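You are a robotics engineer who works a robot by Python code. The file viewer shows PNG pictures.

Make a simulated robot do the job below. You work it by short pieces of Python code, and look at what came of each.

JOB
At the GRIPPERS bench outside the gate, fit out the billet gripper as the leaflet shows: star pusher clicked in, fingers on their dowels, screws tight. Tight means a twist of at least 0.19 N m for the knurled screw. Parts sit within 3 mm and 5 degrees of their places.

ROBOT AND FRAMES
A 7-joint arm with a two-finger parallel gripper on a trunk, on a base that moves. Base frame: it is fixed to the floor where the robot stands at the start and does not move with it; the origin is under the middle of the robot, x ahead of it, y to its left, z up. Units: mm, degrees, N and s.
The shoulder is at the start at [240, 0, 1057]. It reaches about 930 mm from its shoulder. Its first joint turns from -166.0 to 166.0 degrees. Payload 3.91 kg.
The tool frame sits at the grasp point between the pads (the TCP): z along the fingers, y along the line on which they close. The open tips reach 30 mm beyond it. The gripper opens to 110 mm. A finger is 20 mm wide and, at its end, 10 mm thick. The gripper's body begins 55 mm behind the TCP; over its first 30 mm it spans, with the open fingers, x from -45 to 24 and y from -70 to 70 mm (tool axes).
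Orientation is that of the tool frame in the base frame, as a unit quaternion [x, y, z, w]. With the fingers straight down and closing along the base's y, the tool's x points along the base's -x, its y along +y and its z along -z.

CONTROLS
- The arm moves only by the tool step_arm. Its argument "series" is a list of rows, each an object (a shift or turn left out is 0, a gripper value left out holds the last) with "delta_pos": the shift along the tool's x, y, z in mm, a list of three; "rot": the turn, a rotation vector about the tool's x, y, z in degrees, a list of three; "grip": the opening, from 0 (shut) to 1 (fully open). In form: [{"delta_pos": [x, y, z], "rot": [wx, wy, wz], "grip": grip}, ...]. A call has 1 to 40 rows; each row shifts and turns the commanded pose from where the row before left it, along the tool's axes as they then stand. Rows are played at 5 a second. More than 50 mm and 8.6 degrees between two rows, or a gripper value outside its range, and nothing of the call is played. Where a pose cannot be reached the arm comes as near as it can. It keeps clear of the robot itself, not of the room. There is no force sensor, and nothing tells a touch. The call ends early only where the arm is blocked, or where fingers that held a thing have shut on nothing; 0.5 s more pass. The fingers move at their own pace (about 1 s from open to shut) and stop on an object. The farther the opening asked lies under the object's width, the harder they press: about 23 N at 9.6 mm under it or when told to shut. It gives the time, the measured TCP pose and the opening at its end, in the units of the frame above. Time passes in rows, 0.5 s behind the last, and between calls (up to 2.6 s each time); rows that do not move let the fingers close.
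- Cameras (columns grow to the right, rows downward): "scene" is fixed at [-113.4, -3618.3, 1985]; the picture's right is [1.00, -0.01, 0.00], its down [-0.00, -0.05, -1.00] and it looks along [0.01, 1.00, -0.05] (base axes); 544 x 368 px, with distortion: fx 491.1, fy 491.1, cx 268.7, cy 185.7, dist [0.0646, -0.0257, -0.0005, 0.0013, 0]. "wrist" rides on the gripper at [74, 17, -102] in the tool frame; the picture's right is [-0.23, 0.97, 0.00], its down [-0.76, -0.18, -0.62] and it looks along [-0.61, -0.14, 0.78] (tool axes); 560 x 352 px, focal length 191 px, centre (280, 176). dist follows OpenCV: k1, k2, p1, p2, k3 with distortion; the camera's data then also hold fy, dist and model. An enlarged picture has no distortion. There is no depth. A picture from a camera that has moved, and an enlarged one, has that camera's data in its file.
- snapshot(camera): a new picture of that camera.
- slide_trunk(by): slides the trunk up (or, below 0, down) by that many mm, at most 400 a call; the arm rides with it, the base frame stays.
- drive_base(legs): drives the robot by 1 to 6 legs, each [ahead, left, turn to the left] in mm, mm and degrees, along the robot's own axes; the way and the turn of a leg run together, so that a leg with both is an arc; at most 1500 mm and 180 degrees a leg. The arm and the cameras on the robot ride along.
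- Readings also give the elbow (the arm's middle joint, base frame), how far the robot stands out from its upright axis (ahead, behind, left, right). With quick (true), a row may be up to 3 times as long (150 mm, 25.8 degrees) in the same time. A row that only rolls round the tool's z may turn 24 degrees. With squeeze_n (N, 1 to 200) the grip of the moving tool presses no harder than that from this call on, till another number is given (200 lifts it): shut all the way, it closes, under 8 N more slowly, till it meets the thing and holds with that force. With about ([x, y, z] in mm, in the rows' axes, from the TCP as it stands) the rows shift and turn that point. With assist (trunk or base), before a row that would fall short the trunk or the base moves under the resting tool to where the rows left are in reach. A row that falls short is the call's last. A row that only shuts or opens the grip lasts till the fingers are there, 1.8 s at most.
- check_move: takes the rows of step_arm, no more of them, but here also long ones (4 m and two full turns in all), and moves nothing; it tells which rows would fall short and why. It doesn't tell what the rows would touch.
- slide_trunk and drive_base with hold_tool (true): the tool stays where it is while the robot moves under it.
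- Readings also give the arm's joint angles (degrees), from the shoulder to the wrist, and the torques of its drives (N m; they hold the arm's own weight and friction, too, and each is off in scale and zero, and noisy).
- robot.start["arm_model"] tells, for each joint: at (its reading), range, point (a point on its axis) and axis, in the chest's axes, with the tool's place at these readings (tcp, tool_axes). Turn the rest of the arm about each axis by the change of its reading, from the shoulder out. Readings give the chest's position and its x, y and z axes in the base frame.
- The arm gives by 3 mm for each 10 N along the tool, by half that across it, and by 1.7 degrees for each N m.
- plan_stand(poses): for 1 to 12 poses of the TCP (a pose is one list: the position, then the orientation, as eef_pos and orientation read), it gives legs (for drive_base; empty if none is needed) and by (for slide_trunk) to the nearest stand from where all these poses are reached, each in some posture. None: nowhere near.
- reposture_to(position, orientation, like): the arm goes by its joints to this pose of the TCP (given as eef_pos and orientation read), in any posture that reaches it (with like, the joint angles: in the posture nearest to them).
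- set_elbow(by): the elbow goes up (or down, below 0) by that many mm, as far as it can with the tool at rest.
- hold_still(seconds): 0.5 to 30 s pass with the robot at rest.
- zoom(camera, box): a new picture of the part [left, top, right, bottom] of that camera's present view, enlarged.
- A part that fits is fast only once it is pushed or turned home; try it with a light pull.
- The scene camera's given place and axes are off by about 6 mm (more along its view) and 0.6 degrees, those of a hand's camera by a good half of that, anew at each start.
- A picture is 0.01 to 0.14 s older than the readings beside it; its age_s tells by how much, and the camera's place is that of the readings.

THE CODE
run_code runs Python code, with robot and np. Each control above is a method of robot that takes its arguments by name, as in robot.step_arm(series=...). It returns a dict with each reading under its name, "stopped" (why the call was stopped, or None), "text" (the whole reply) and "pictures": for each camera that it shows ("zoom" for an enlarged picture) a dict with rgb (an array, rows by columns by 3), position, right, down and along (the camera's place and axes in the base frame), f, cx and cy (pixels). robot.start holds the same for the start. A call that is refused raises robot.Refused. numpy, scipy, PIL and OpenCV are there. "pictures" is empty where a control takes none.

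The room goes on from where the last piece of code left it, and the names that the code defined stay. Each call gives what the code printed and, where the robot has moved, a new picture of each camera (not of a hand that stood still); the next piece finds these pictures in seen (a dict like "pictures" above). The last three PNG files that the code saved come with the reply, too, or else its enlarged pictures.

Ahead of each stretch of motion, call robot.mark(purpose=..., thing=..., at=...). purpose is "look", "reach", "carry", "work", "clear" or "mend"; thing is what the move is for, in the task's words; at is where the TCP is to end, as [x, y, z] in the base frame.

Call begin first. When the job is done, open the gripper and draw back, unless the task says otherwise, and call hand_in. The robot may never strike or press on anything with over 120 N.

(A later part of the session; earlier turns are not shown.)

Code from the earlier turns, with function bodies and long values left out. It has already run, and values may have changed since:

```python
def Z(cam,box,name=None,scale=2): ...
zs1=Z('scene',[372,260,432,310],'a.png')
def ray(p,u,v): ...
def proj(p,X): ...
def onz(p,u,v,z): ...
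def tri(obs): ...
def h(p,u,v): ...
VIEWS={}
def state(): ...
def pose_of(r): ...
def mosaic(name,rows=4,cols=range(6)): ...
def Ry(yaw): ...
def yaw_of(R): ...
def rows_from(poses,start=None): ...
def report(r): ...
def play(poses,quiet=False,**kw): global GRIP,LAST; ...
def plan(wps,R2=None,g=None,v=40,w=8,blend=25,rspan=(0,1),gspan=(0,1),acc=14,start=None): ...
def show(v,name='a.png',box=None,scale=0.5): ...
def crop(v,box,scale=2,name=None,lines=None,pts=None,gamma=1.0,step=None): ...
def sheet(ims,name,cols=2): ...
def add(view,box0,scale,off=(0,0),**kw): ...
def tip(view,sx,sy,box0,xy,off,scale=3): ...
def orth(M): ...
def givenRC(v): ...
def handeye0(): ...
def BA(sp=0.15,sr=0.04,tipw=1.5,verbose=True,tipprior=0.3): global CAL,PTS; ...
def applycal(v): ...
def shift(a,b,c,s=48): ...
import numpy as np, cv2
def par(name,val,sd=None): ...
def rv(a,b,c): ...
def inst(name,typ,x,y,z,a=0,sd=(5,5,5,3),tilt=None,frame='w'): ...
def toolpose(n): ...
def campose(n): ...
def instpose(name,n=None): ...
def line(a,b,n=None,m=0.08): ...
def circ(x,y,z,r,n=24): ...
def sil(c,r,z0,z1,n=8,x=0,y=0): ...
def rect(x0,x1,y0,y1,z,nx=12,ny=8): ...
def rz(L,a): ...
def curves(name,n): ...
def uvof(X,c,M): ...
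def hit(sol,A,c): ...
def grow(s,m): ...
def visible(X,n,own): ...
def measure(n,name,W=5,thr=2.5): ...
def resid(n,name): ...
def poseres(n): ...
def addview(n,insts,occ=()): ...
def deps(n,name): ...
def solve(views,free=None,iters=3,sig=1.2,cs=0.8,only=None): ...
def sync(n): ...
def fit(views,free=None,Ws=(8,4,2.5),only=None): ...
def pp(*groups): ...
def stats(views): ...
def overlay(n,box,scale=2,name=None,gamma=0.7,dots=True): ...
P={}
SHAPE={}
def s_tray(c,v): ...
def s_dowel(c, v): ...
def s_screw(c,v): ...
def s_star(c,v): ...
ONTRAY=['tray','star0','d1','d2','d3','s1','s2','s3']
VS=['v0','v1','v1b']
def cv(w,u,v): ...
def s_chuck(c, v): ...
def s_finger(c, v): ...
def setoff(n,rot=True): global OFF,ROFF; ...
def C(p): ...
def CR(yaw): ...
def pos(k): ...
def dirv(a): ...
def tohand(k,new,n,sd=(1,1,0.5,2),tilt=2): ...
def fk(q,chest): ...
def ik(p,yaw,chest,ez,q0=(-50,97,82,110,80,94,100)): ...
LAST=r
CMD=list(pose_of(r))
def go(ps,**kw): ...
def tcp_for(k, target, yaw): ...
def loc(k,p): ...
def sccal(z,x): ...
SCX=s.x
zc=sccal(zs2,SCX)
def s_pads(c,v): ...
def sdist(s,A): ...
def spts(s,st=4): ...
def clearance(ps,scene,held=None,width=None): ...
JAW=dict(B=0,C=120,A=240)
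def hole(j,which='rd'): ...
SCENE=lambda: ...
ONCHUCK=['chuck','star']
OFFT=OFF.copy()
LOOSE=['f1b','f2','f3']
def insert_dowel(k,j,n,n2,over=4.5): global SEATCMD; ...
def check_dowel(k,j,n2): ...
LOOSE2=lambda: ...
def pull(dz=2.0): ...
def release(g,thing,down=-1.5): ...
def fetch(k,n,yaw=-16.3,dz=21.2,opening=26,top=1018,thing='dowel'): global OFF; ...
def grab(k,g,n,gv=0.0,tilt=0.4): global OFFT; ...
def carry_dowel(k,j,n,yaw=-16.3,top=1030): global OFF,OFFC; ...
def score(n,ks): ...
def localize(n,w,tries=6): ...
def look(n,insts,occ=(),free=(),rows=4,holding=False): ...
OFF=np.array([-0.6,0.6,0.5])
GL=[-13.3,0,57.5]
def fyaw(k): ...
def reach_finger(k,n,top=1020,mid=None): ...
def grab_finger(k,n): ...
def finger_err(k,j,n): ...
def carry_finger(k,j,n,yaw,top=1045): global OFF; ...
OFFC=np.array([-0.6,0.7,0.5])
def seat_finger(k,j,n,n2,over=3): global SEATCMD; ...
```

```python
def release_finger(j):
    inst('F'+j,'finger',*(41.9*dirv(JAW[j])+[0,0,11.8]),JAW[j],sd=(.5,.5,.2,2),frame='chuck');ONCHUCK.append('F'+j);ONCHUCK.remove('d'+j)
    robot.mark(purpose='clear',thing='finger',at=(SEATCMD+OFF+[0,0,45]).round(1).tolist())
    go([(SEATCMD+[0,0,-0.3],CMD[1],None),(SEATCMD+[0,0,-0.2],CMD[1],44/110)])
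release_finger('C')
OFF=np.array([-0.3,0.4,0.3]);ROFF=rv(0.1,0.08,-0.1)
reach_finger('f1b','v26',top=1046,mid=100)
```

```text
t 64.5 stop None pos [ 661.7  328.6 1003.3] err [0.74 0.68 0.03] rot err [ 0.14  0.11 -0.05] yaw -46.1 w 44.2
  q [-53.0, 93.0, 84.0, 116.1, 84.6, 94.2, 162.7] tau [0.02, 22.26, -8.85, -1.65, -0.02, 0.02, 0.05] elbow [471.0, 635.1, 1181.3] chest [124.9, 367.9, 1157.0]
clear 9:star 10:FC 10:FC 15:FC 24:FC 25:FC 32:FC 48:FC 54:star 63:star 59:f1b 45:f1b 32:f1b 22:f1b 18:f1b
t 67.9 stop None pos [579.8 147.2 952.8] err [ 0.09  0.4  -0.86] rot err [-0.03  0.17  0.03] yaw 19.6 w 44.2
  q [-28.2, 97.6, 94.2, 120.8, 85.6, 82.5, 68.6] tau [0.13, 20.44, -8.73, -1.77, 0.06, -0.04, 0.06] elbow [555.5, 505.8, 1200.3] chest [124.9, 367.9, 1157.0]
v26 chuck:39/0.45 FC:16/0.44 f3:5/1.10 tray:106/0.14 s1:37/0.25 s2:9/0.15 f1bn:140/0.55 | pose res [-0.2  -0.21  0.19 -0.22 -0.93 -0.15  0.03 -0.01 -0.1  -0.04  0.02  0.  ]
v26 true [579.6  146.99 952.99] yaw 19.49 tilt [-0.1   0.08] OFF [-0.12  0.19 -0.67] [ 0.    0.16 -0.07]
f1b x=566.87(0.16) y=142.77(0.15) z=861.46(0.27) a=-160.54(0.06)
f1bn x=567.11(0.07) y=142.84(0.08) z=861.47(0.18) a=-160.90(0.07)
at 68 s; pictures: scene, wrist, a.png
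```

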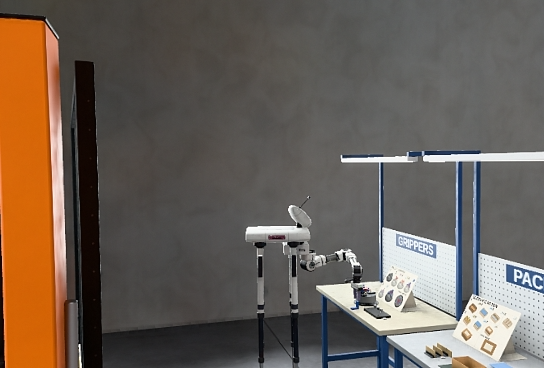

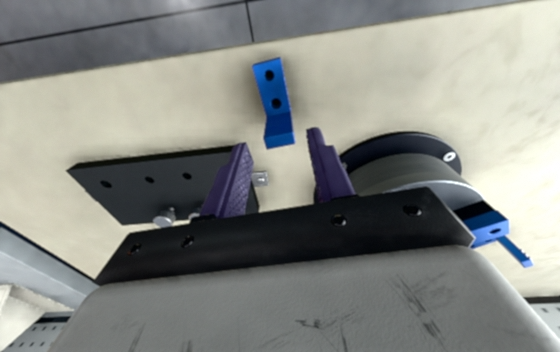

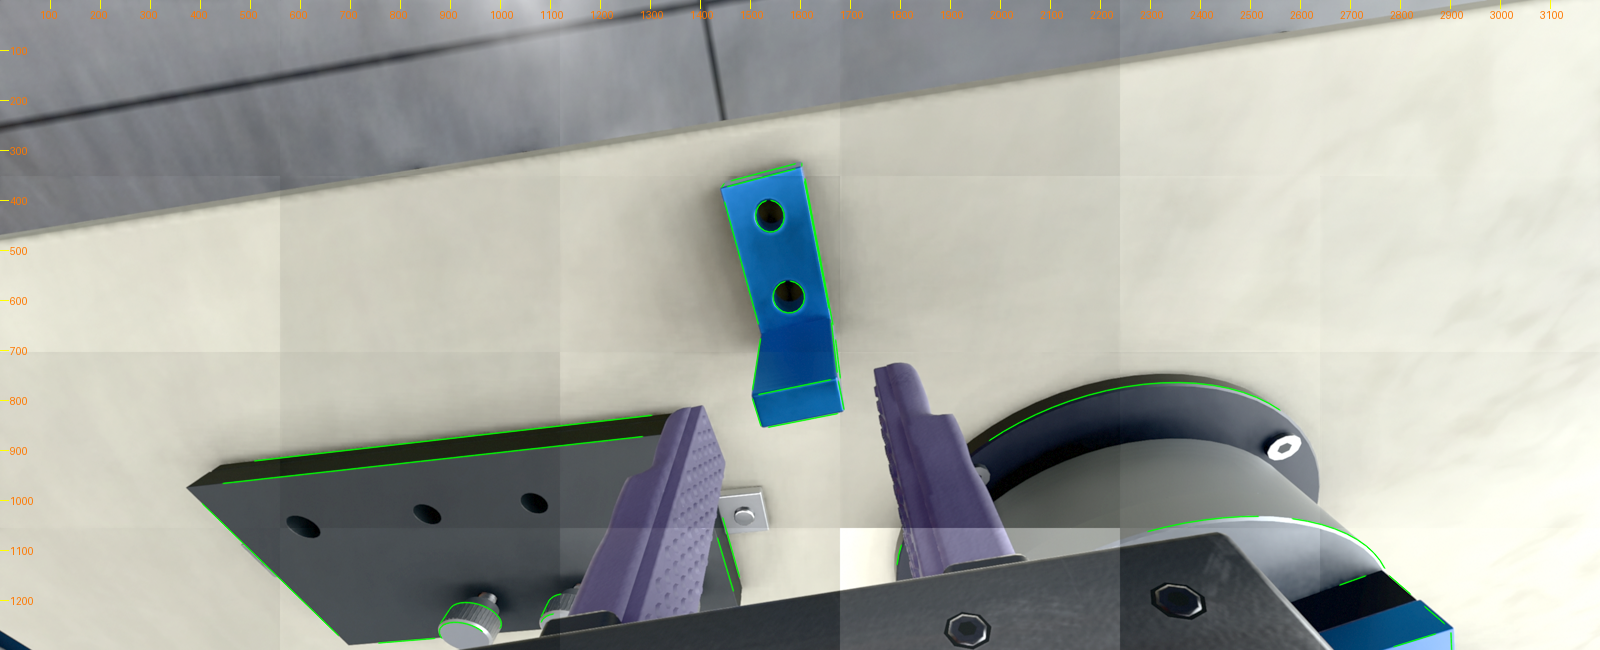

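```python
def carry_finger(k,j,n,yaw,top=1045,back=14):
    global OFF
    OFF=OFFC.copy()
    hv=tcp_for(k,hole(j)+[0,0,11.7+11+5],yaw);p0=CMD[0].copy();out=dirv(P['chuck.a']+JAW[j])
    d=hv[:2]-p0[:2];L=np.linalg.norm(d);d/=L
    ps=plan([p0+[0,0,50],C([*(hv[:2]+back*out[:2]-d*(L-60)),top]),C([*(hv[:2]+back*out[:2]),top]),C(hv)],CR(yaw),rspan=(0.1,0.8),v=40,acc=8,blend=30)
    cl=clearance(ps,SCENE(),k);assert min(cl[:-3])>8 and min(cl)>3
    robot.mark(purpose='carry',thing='finger',at=(hv-[0,0,16]).round(1).tolist())
    go(ps)
    k2=k+'2';inst(k2,'finger',*[P[k+'.'+a] for a in 'xyza'],sd=(0.5,0.3,0.2,1),tilt=0.2,frame='h')
    look(n,ONCHUCK+LOOSE+ONTRAY+[k2],free=[k2],holding=True);pp(k,k2)
    finger_err(k2,j,n)
    overlay(n,[0,0,3200,1300],0.5,'a.png',dots=False);overlay(n,[1300,300,1900,1000],1.5,'b.png')
grab_finger('f1b','v27');assert 23<LAST['grip_width']<27
OFFC=np.array([-0.2,0.5,0.3])
carry_finger('f1bH','A','v28',P['chuck.a']+240-180)
```

```text
t 70.2 stop None pos [580.1 148.  919.1] err [ 0.31  1.   -0.55] rot err [ 0.19  0.21 -0.31] yaw 18.9 w 25.7
  q [-27.7, 95.3, 98.3, 120.5, 89.5, 80.2, 68.7] tau [0.12, 21.28, -8.81, -0.65, -0.04, -0.05, 0.05] elbow [558.6, 503.1, 1184.7] chest [124.9, 367.9, 1157.0]
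v27 chuck:34/0.32 tray:77/0.16 | pose res [-0.14 -0.38  0.12  0.6  -0.27  0.01 -0.04 -0.09  0.07  0.    0.08 -0.04]
v27 true [579.96 147.62 919.22] yaw 18.96 tilt [0.05 0.04] OFF [ 0.17  0.61 -0.43] [ 0.15  0.12 -0.24]
f1bH x=-13.68(0.00) y=-0.41(0.00) z=-57.75(0.00) a=-179.86(0.00) rx=-0.07(0.00) ry=-0.03(0.00)
f1bH x=-13.68(0.06) y=-0.18(0.04) z=-57.80(0.20) a=180.21(0.10) rx=-0.21(0.14) ry=-0.31(0.24)
v27 chuck:34/0.32 tray:77/0.16 f1bH:115/0.55 | pose res [-0.14 -0.38  0.12  0.6  -0.27  0.01 -0.04 -0.09  0.07  0.    0.08 -0.04]
clear 40:tray 43:tray 43:tray 46:tray 58:tray 73:chuck 65:chuck 52:chuck 42:chuck 33:dA 22:star 11:star 7:star 5:star
t 73.5 stop None pos [ 673.   281.  1018.4] err [-0.28  1.49 -0.66] rot err [-0.13  0.19  0.13] yaw 73.9 w 25.7
  q [-45.8, 103.0, 88.7, 112.0, 77.4, 86.3, 40.3] tau [-0.04, 22.39, -9.48, -2.45, 0.07, -0.12, -0.03] elbow [492.7, 594.7, 1238.3] chest [124.9, 367.9, 1157.2]
v28 chuck:128/0.40 star:59/0.40 FC:28/0.85 f1bH2:113/0.63 | pose res [ 0.41 -0.99  0.36  0.68 -0.41  1.04  0.1  -0.13  0.02 -0.05  0.05  0.02]
v28 true [ 673.41  280.01 1018.76] yaw 73.92 tilt [-0.13 -0.02] OFF [ 0.13  0.5  -0.29] [-0.03  0.06  0.15]
f1bH x=-13.68(0.06) y=-0.18(0.04) z=-57.80(0.20) a=180.21(0.10) rx=-0.21(0.14) ry=-0.31(0.24)
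f1bH2 x=-13.83(0.05) y=-0.11(0.04) z=-57.78(0.14) a=180.20(0.10) rx=0.13(0.16) ry=0.03(0.12)
foot hole - jaw hole [ 0.27 -0.29 15.44] yaw err 0.45 tilt [0.11 0.12]
at 73 s; pictures: scene, wrist, a.png, b.png
```

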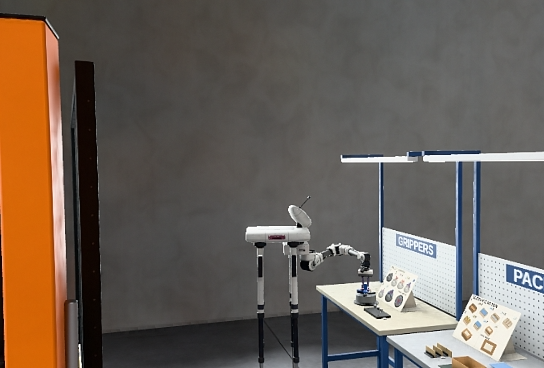

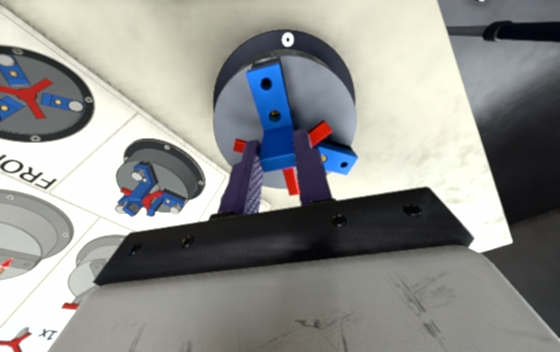

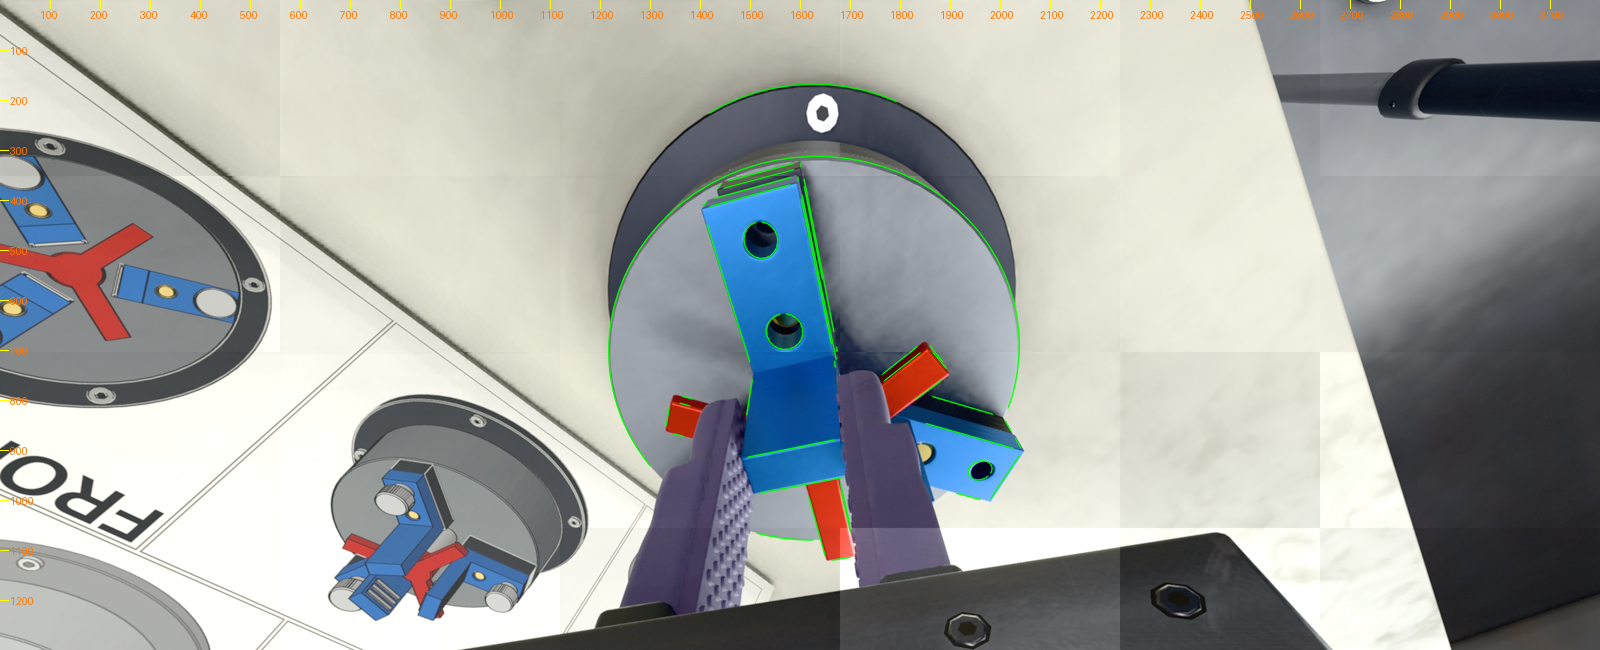

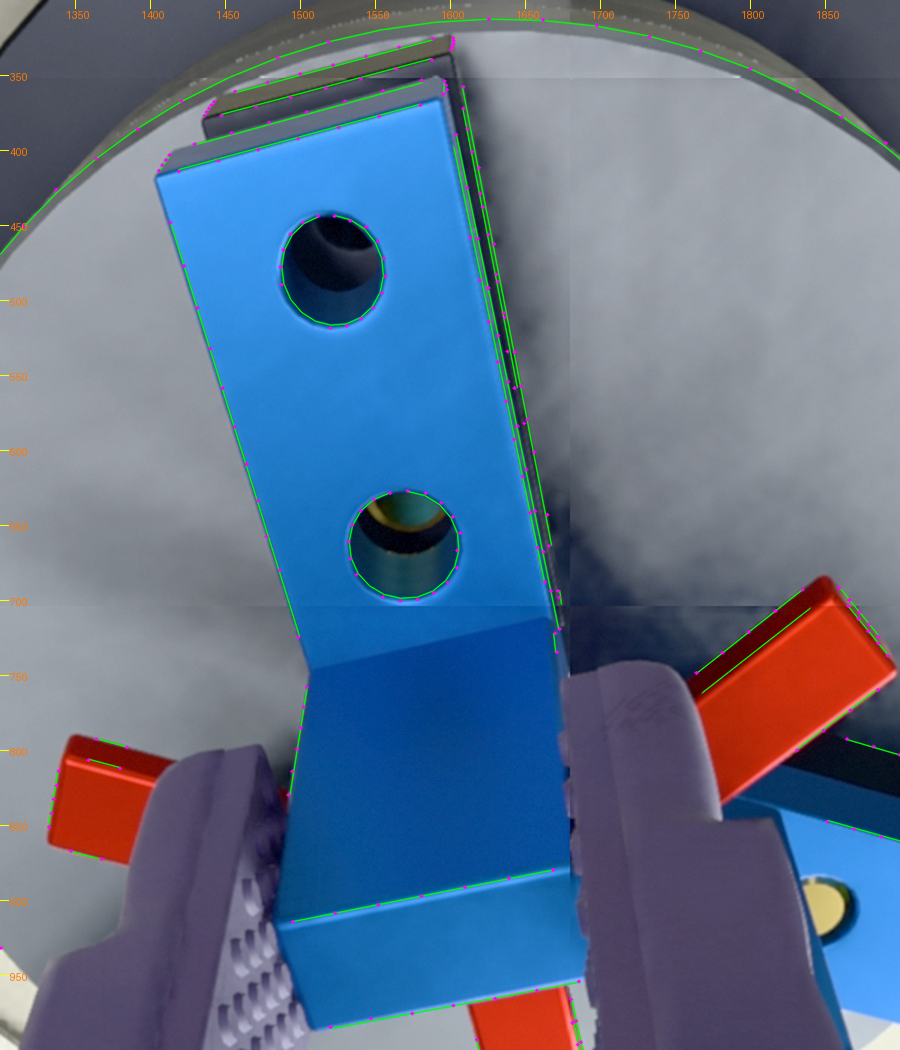

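```python
seat_finger('f1bH2','A','v28','v29')
# leaflet extent from the scene camera and the wrist views, for the clearance check
zl=sccal(zs1,SCX)
b1=onz(VIEWS['v16'],200+1079*2,279*2,851);print('bottom-left corner',b1)
b2=onz(*h(zc,1025,545),850);print('bottom-right',b2)
def onplane(p,u,v,x0,nrm):
    o,d=ray(p,u,v);return o+d*np.dot(x0-o,nrm)/np.dot(d,nrm)
t1=onplane(*h(zl,396,76),b1,dirv(103.7));print('top',t1,(t1-b1)@dirv(13.7),(b1-pos('chuck'))@dirv(13.7))
```

```text
foot hole - jaw hole [ 0.27 -0.29 15.44] yaw err 0.45 tilt [0.11 0.12]
t 75.1 stop None pos [ 673.5  280.9 1003.4] err [0.39 1.14 2.78] rot err [-0.06  0.1   0.09] yaw 73.4 w 25.7
  q [-45.7, 101.9, 90.3, 112.5, 79.0, 85.2, 40.4] tau [0.66, 19.61, -6.85, -1.91, 0.03, -0.14, 0.02] elbow [497.0, 594.3, 1232.5] chest [124.6, 367.9, 1157.3]
v29 chuck:95/0.28 star:53/0.44 FC:25/0.93 f1bH2s:105/0.36 | pose res [-0.66 -0.45 -0.13  0.84 -0.45  0.16  0.02 -0.05  0.02  0.03 -0.    0.01]
v29 true [ 672.84  280.45 1003.27] yaw 73.44 tilt [-0.14 -0.02] OFF [-0.27  0.69  2.66] [-0.04  0.06  0.12]
f1bH2 x=-13.83(0.05) y=-0.11(0.04) z=-57.78(0.14) a=180.20(0.10) rx=0.13(0.16) ry=0.03(0.12)
f1bH2s x=-13.77(0.06) y=-0.15(0.05) z=-57.41(0.21) a=180.52(0.11) rx=-0.27(0.14) ry=-0.36(0.18)
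foot hole - jaw hole [-0.24  0.27  0.32] yaw err 0.29 tilt [-0.39 -0.13]
bottom-left corner [794.06 457.59 851.  ]
bottom-right [889.97  53.03 850.  ]
top [ 938.37  492.77 1113.38] 148.53567090665115 145.32103002386583
at 75 s; pictures: scene, wrist, a.png, b.png
```

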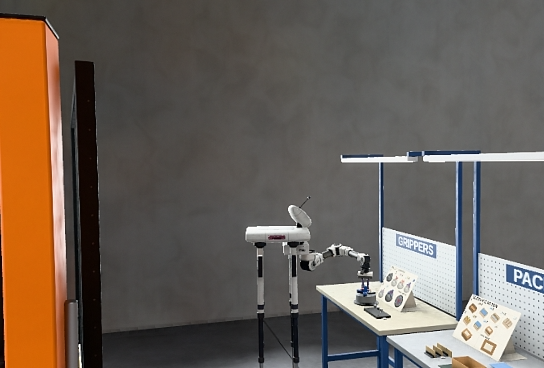

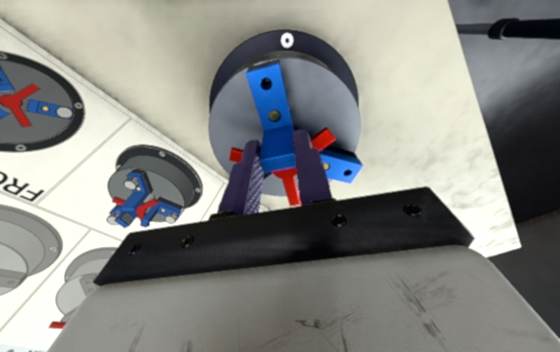

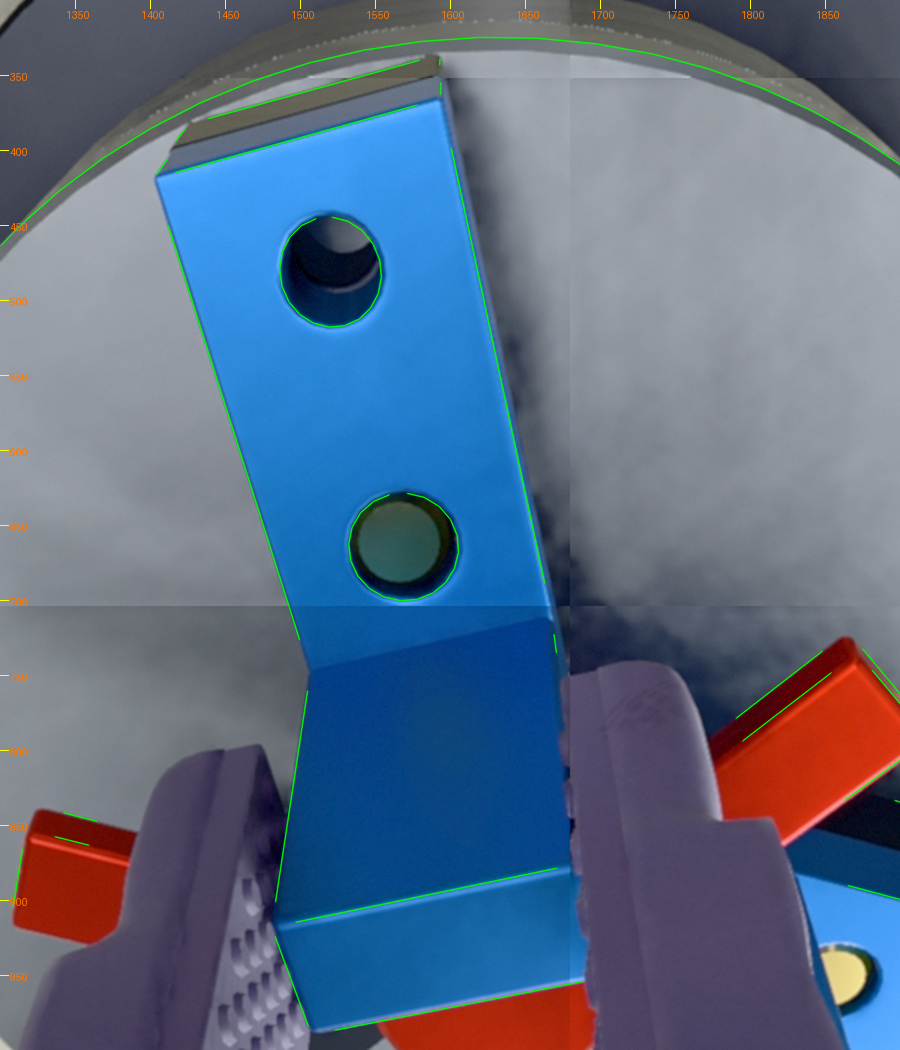

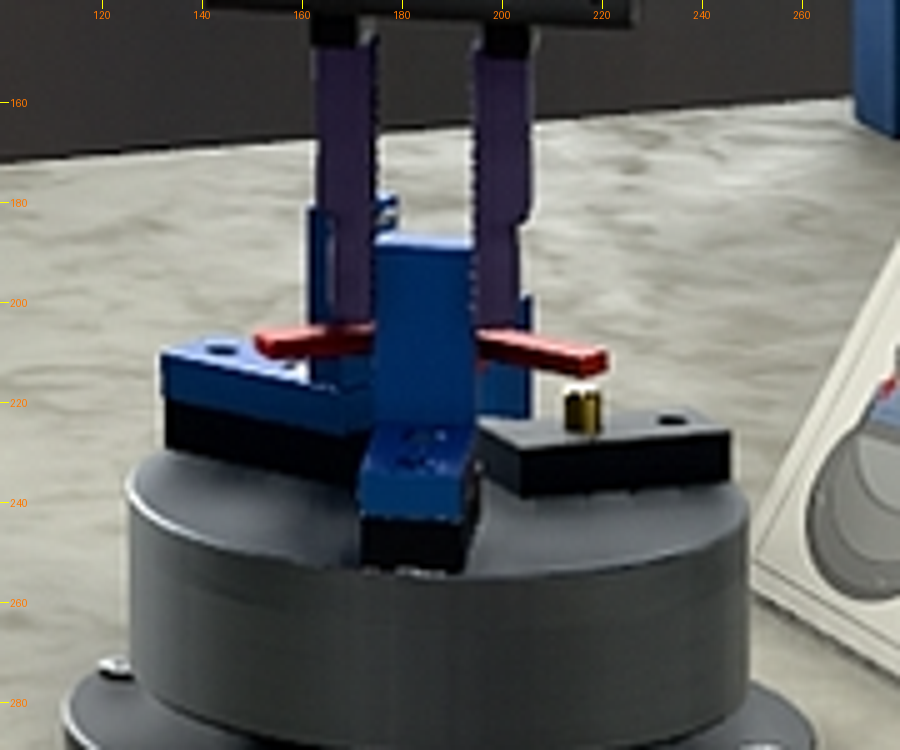

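```python
release_finger('A')
OFF=np.array([0.0,0.4,0.0]);ROFF=rv(0.03,0.08,0.0)
reach_finger('f3','v30',top=1046,mid=90)
```

```text
t 76.0 stop None pos [ 673.7  280.2 1003. ] err [ 0.59  0.44 -0.42] rot err [-0.06  0.1   0.09] yaw 73.4 w 44.3
  q [-45.6, 102.0, 90.3, 112.3, 79.0, 85.2, 40.5] tau [-0.24, 21.64, -9.14, -2.03, 0.0, -0.1, -0.03] elbow [497.0, 594.3, 1232.5] chest [124.9, 367.9, 1157.2]
clear 9:star 10:FA 10:FA 20:FA 26:FC 25:FC 29:FC 45:FC 67:FC 82:star 82:f3 64:f3 49:f3 35:f3 23:f3 18:f3
t 79.6 stop None pos [747.1 541.9 955.5] err [-0.47  0.92  0.84] rot err [-0.19  0.15 -0.19] yaw 143.4 w 44.3
  q [-63.7, 99.5, 98.8, 91.9, 80.5, 81.1, 10.0] tau [-0.66, 26.16, -9.31, -1.85, 0.06, -0.12, 0.0] elbow [414.4, 671.5, 1210.4] chest [124.9, 367.9, 1157.2]
v30 chuck:19/0.37 f3n:144/0.42 | pose res [ 0.2   0.14  0.2   1.12 -0.35 -0.48  0.03  0.05  0.01 -0.01 -0.09  0.04]
v30 true [747.3  542.04 955.7 ] yaw 143.43 tilt [-0.19  0.12] OFF [-0.27  1.06  1.03] [-0.16  0.2  -0.18]
f3 x=758.27(0.22) y=533.49(0.19) z=862.16(0.28) a=-36.39(0.05)
f3n x=758.39(0.22) y=533.31(0.13) z=862.14(0.20) a=-36.21(0.09)
at 80 s; pictures: scene, wrist, a.png
```

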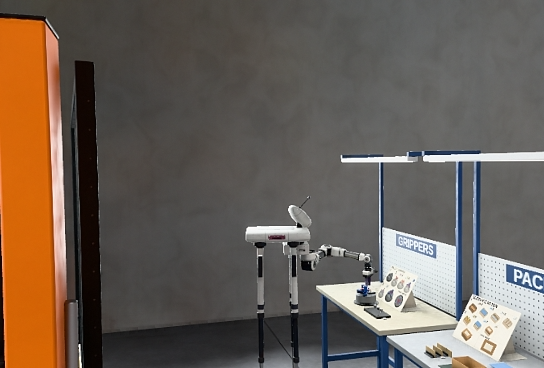

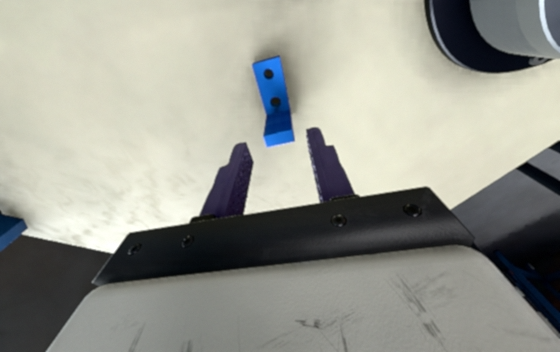

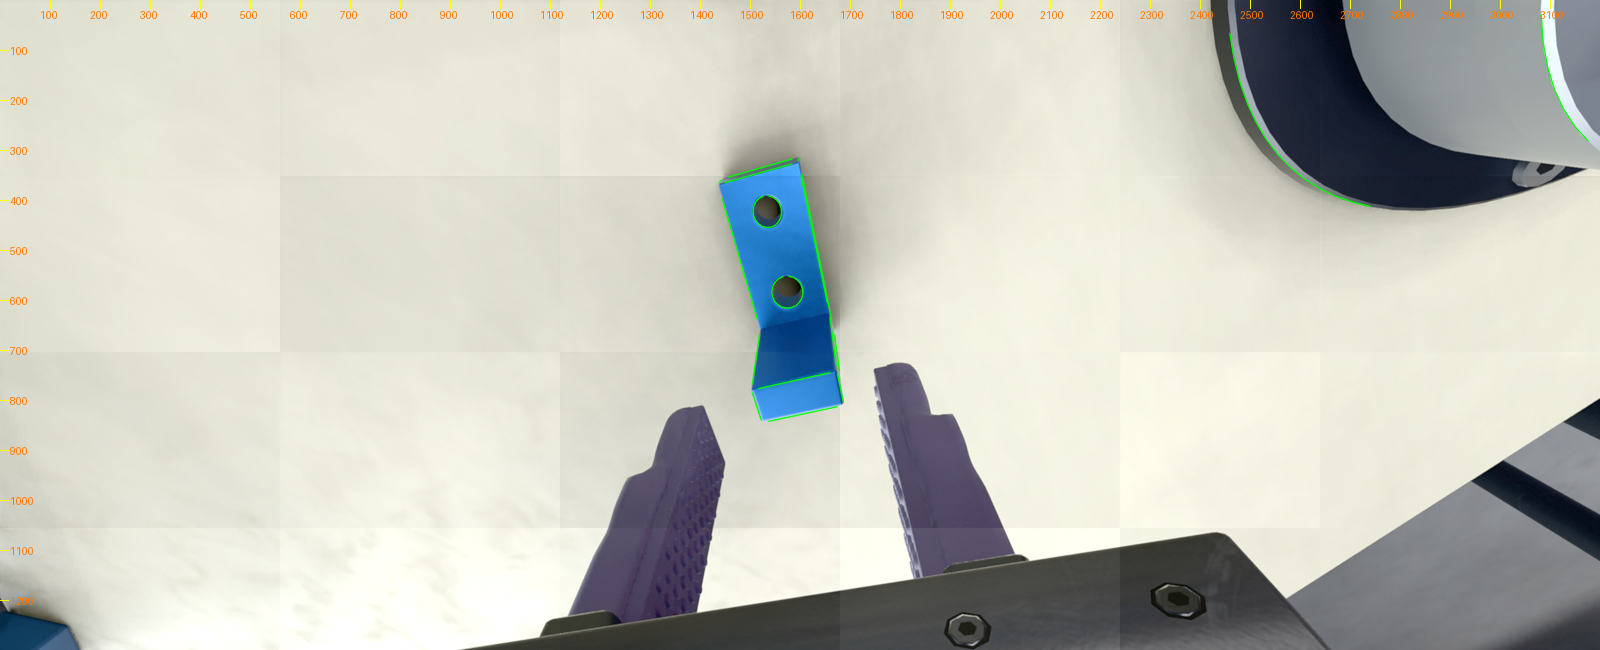

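```python
grab_finger('f3','v31');assert 23<LAST['grip_width']<27
OFFC=np.array([0.0,0.2,0.0]);ROFF=rv(-0.05,0.1,-0.05)
carry_finger('f3H','B','v32',P['chuck.a']+180,top=1052,back=20)
```

```text
t 81.8 stop None pos [748.  540.2 921.4] err [0.07 0.1  2.79] rot err [ 0.21  0.26 -0.04] yaw 143.7 w 24.8
  q [-63.0, 97.1, 101.5, 91.8, 83.2, 78.5, 8.9] tau [0.05, 27.18, -9.42, -1.62, -0.03, -0.08, 0.0] elbow [418.5, 671.0, 1194.7] chest [124.9, 367.9, 1157.2]
v31 chuck:13/0.28 | pose res [-0.25 -0.35 -0.49  1.    0.8  -0.28 -0.06 -0.05  0.01  0.1   0.02  0.  ]
v31 true [747.75 539.85 920.91] yaw 143.75 tilt [0.12 0.13] OFF [-0.18 -0.25  2.3 ] [ 0.15  0.21 -0.04]
f3H x=-12.63(0.00) y=-1.00(0.00) z=-58.73(0.00) a=-179.96(0.00) rx=0.02(0.00) ry=0.17(0.00)
f3H x=-12.68(0.06) y=-0.16(0.04) z=-58.87(0.21) a=180.03(0.12) rx=-0.63(0.13) ry=0.40(0.16)
v31 chuck:13/0.28 f3H:116/0.65 | pose res [-0.25 -0.35 -0.49  1.    0.8  -0.28 -0.06 -0.05  0.01  0.1   0.02  0.  ]
clear 104:chuck 109:chuck 119:chuck 123:chuck 122:chuck 108:chuck 82:chuck 51:star 32:star 25:star 16:star 9:star 5:star
t 84.8 stop None pos [ 709.4  312.9 1020.9] err [-0.22 -0.7   0.47] rot err [ 0.28  0.25 -0.06] yaw -166.3 w 24.8
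  q [-46.7, 108.4, 93.8, 105.1, 73.0, 82.0, -70.0] tau [-0.5, 22.96, -9.4, -3.35, -0.02, -0.04, 0.09] elbow [485.8, 592.3, 1266.2] chest [125.1, 367.9, 1156.5]
v32 chuck:113/0.39 star:57/0.13 FC:3/0.15 FA:25/0.73 tray:109/0.21 s1:43/0.43 s2:66/0.29 s3:65/0.30 f3H2:103/0.80 | pose res [ 0.74  0.52  0.59  1.25  0.64  0.26 -0.05 -0.03 -0.07  0.02 -0.11  0.14]
v32 true [ 710.14  313.42 1021.49] yaw -166.40 tilt [0.28 0.13] OFF [ 0.53 -0.18  1.06] [ 0.23  0.23 -0.12]
f3H x=-12.68(0.06) y=-0.16(0.04) z=-58.87(0.21) a=180.03(0.12) rx=-0.63(0.13) ry=0.40(0.16)
f3H2 x=-12.60(0.06) y=-0.19(0.04) z=-58.98(0.15) a=180.25(0.11) rx=0.02(0.18) ry=-0.01(0.14)
foot hole - jaw hole [ 0.28 -0.05 16.92] yaw err 0.18 tilt [ 0.13 -0.25]
at 85 s; pictures: scene, wrist, a.png, b.png
```

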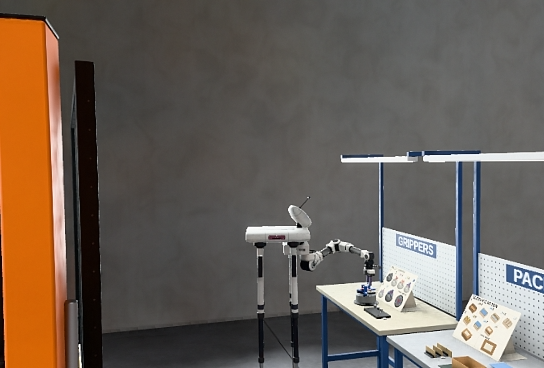

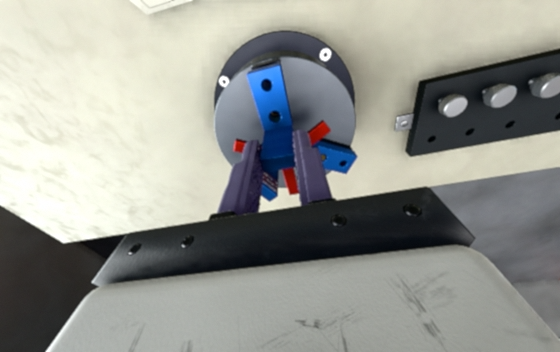

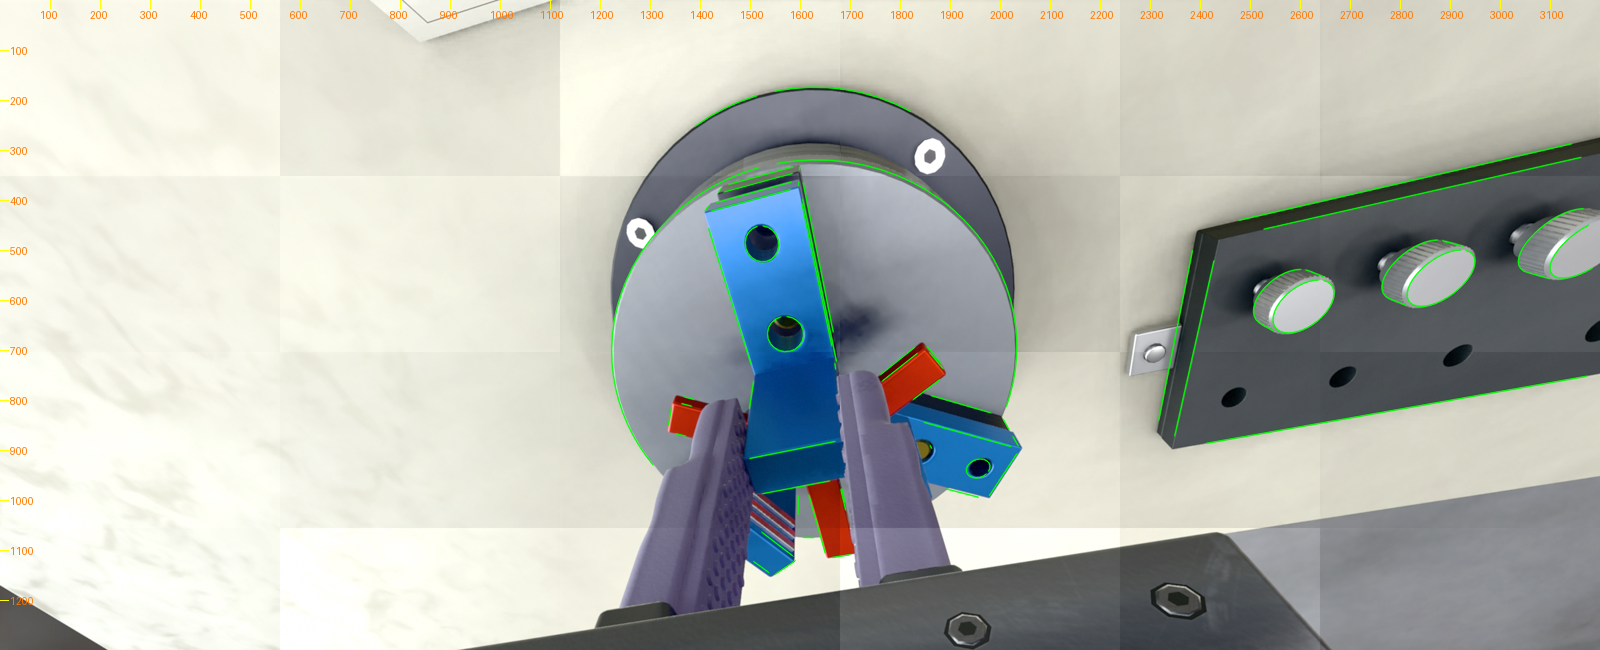

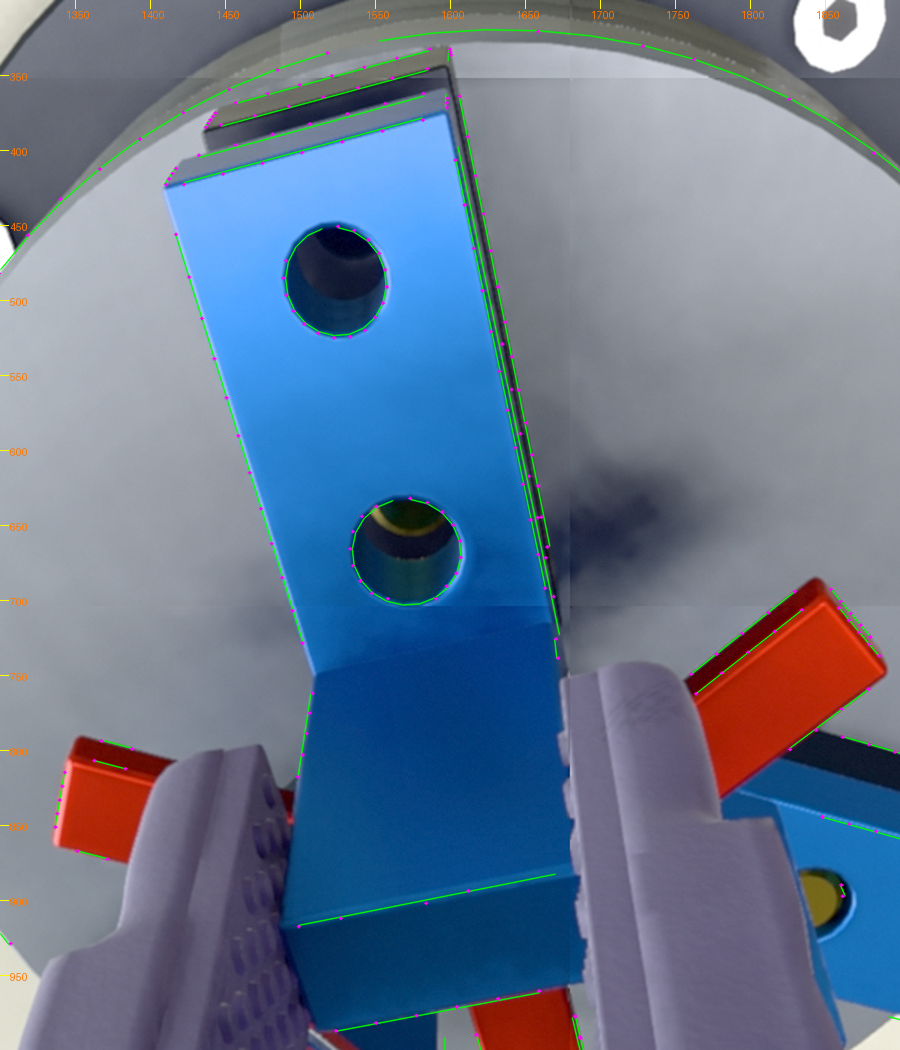

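```python
seat_finger('f3H2','B','v32','v33')
sz=sccal(Z('scene',[335,265,425,326]),SCX);c=proj(sz,pos('s2'));crop(sz,[c[0]-40,c[1]-25,c[0]+40,c[1]+35],12,'c.png')
fit(VS,Ws=(3,2));pp('cam','CHUCK','FINGER','SCREW','chuck','FA','FC','star',*ONTRAY)
```

```text
foot hole - jaw hole [ 0.28 -0.05 16.92] yaw err 0.18 tilt [ 0.13 -0.25]
t 86.4 stop None pos [ 708.6  314.4 1005.5] err [-0.72  0.71  5.  ] rot err [-0.06  0.21  0.01] yaw -166.4 w 24.8
  q [-46.7, 107.2, 95.4, 105.8, 74.6, 80.5, -70.4] tau [0.46, 18.87, -5.46, -2.17, 0.24, -0.19, -0.01] elbow [487.1, 593.6, 1259.7] chest [124.4, 366.2, 1157.0]
v33 chuck:111/0.38 star:44/0.28 FA:27/0.83 tray:103/0.20 s1:16/0.38 s2:65/0.34 s3:63/0.30 f3H2s:87/0.48 | pose res [ 0.46 -0.04 -0.6   2.08 -0.09  0.42  0.1  -0.1   0.03  0.05 -0.01  0.01]
v33 true [ 709.06  314.36 1004.9 ] yaw -166.41 tilt [0.08 0.02] OFF [-0.26  0.67  4.4 ] [0.03 0.12 0.04]
f3H2 x=-12.60(0.06) y=-0.19(0.04) z=-58.98(0.15) a=180.25(0.11) rx=0.02(0.18) ry=-0.01(0.14)
f3H2s x=-12.38(0.06) y=-0.18(0.05) z=-59.92(0.23) a=180.54(0.13) rx=0.05(0.33) ry=0.52(0.22)
foot hole - jaw hole [-0.77  0.61 -0.59] yaw err 0.46 tilt [-0.5  -0.15]
cam x=72.91(0.08) y=18.63(0.05) z=-101.38(0.15) rx=0.03(0.01) ry=0.01(0.01) rz=0.02(0.02) f=-0.02(0.02)
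CHUCK r0=18.16(0.02) r1=78.79(0.03) w=12.83(0.01) hj=14.01(0.08) rd=41.89(0.03) rs=67.87(0.03) R=80.92(0.03) hb=76.28(0.11) Rb=97.82(0.04) hd=5.36(0.02) hs=4.13(0.01) hc=7.22(0.03) ce=0.32(0.08) cd=0.19(0.08) cr=1.14(0.03)
FINGER x0=-21.87(0.02) x1=36.86(0.03) xu=-10.52(0.03) w=12.85(0.01) t=11.65(0.12) hu=47.62(0.12) ds=25.93(0.02) hd=5.49(0.01) hs=4.62(0.01) ce=0.16(0.12) cd=0.08(0.12)
SCREW r=12.07(0.01) rt=11.01(0.01) h=11.05(0.03)
chuck x=680.81(0.08) y=307.11(0.07) z=934.02(0.16) a=13.68(0.02)
FA x=-21.07(0.18) y=-36.74(0.10) z=11.84(0.19) a=240.31(0.22)
FC x=-21.14(0.06) y=36.86(0.08) z=11.87(0.13) a=120.33(0.18)
star x=-0.01(0.01) y=-0.01(0.01) z=31.57(0.09) a=59.95(0.01)
tray x=700.95(0.11) y=13.54(0.10) z=867.53(0.16) a=13.71(0.02)
s1 x=731.71(0.11) y=5.49(0.10) z=891.83(0.16)
s2 x=719.86(0.10) y=54.11(0.09) z=891.83(0.16)
s3 x=707.99(0.09) y=102.73(0.08) z=891.87(0.16)
at 86 s; pictures: scene, wrist, a.png, b.png, c.png
```

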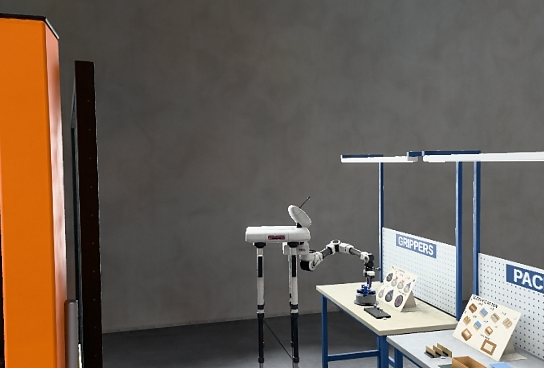

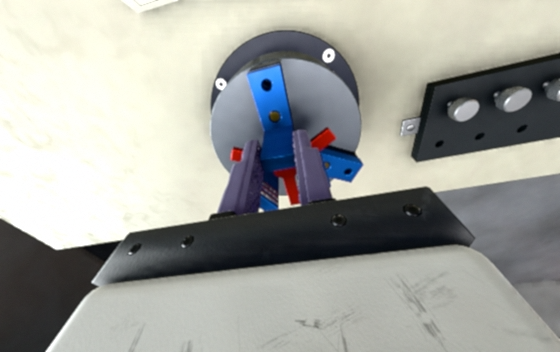

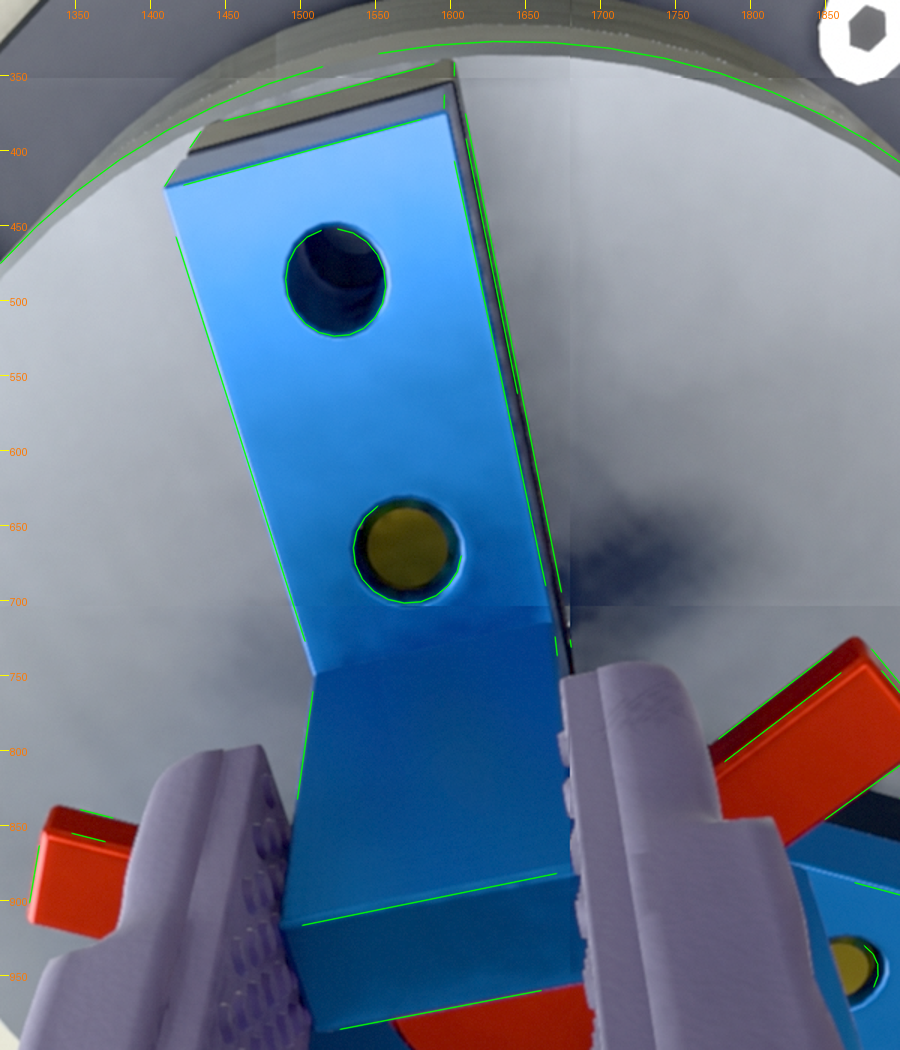

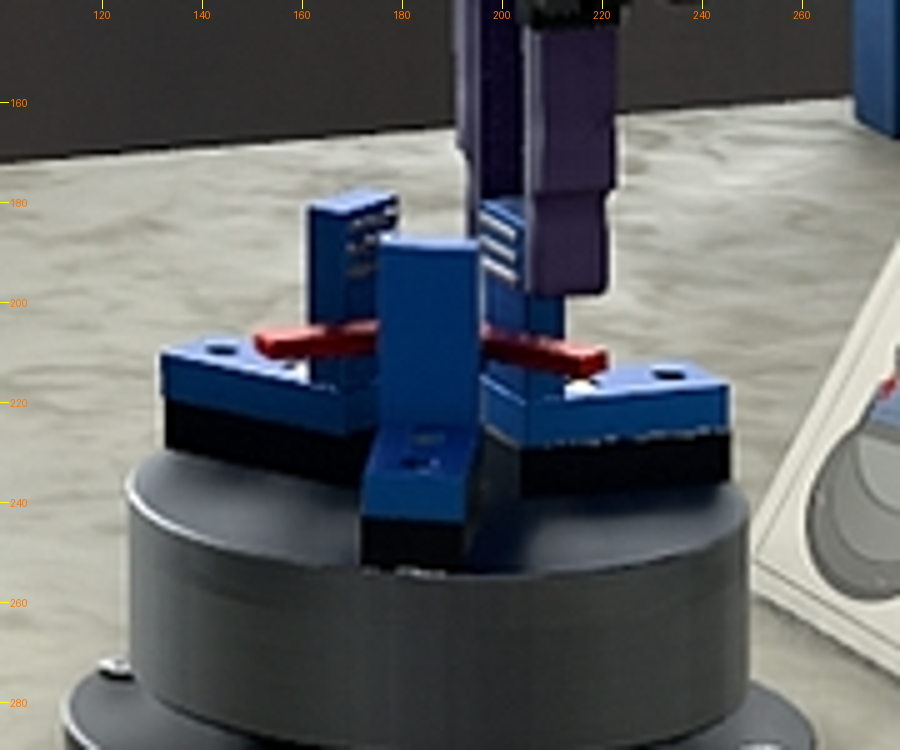

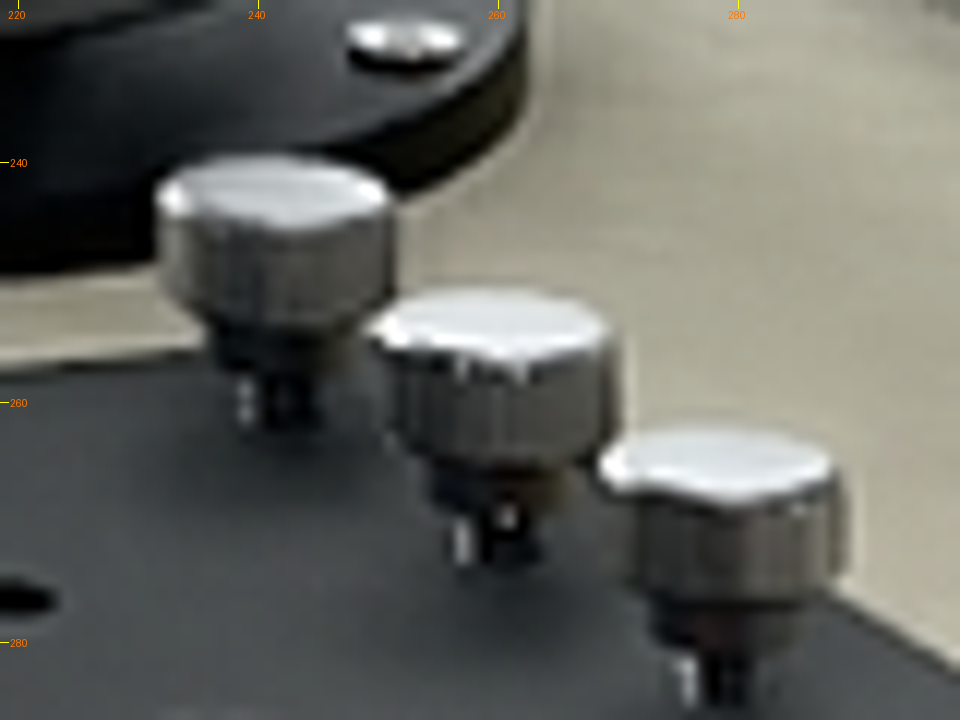

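```python
def s_screw(c,v):
    r=P['SCREW.r'];hh=P['SCREW.h']
    return [circ(0,0,0,P['SCREW.rt'],36),circ(0,0,-hh,r,36)]+sil(c,r,-hh,-1.5,5),[('cyl',0,0,r,-hh,-1.2),('cyl',0,0,10.8,-hh,0),('cyl',0,0,7,-18,0),('cyl',0,0,4,-36,0)]
SHAPE['screw']=s_screw
SEATCMD=SEATCMD-0.5*dirv(103.7);Rs=rv(0,0,-0.6)@CMD[1]
inst('FB','finger',41.9,0,11.8,0,sd=(.7,.7,.2,2),frame='chuck');ONCHUCK.append('FB');ONCHUCK.remove('dB')
robot.mark(purpose='clear',thing='finger',at=(SEATCMD+[0,0,45]).round(1).tolist())
go([(SEATCMD+[0,0,0.3],Rs,None),(SEATCMD+[0,0,0.6],Rs,None),(SEATCMD+[0,0,0.6],Rs,40/110)])
def fetch_screw(k,n,yaw,top=1048,via=None,opening=38):
    global OFF
    g=pos(k)+[0,0,19];p0=CMD[0].copy();OFF=OFFT.copy()
    robot.mark(purpose='reach',thing='knurled screw',at=g.round(1).tolist())
    ym=min(p0[1]-60,220)
    ps=plan([[p0[0],p0[1],top+4],C([p0[0]+(g[0]-p0[0])*(ym-p0[1])/(g[1]-p0[1]),ym,top]),C(g+[0,0,50]),C(g)],CR(yaw),g=opening/110,gspan=(0.25,1),rspan=(0.15,0.88),v=42,acc=9,blend=30)
    cl=clearance(ps,SCENE());assert min(cl)>1.5
    go(ps);look(n,ONTRAY+ONCHUCK);return g
OFFT=np.array([0,0.2,0.2]);ROFF=rv(0.1,0.12,-0.05)
g=fetch_screw('s3','v34',255,opening=40);print(g)
overlay('v34',[0,0,3200,1300],0.5,'a.png',dots=False)
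```

```text
t 87.5 stop None pos [ 708.6  312.5 1005.7] err [-0.84 -0.7   1.6 ] rot err [-0.06  0.21 -0.2 ] yaw -167.3 w 40.4
  q [-46.6, 107.3, 95.3, 105.8, 74.6, 80.6, -69.8] tau [-0.45, 23.1, -9.24, -2.93, 0.04, -0.04, 0.05] elbow [487.1, 593.6, 1259.7] chest [125.0, 366.3, 1157.3]
clear 8:FB 8:FB 7:FB 18:FB 26:FA 25:FA 29:FA 43:FA 50:FA 54:FA 47:s3 27:s3 12:s3 9:s3 9:s3
t 90.9 stop None pos [708.1 103.3 910.7] err [0.11 0.77 0.03] rot err [ 0.28  0.26 -0.16] yaw -105.1 w 40.4
  q [-14.1, 102.5, 108.8, 91.6, 77.4, 71.5, -148.2] tau [-0.03, 26.63, -8.98, -2.77, 0.08, -0.05, 0.0] elbow [577.0, 424.0, 1225.9] chest [126.1, 366.7, 1157.9]
v34 tray:58/0.44 s2:24/0.21 s3:57/0.24 chuck:9/0.41 | pose res [-0.57 -0.52 -0.09  0.59  1.56  0.45  0.01 -0.    0.05  0.05 -0.   -0.06]
v34 true [707.53 102.78 910.61] yaw -105.07 tilt [0.19 0.14] OFF [-0.45  0.25 -0.05] [ 0.29  0.26 -0.12]
[707.99 102.73 910.87]
at 91 s; pictures: scene, wrist, a.png
```

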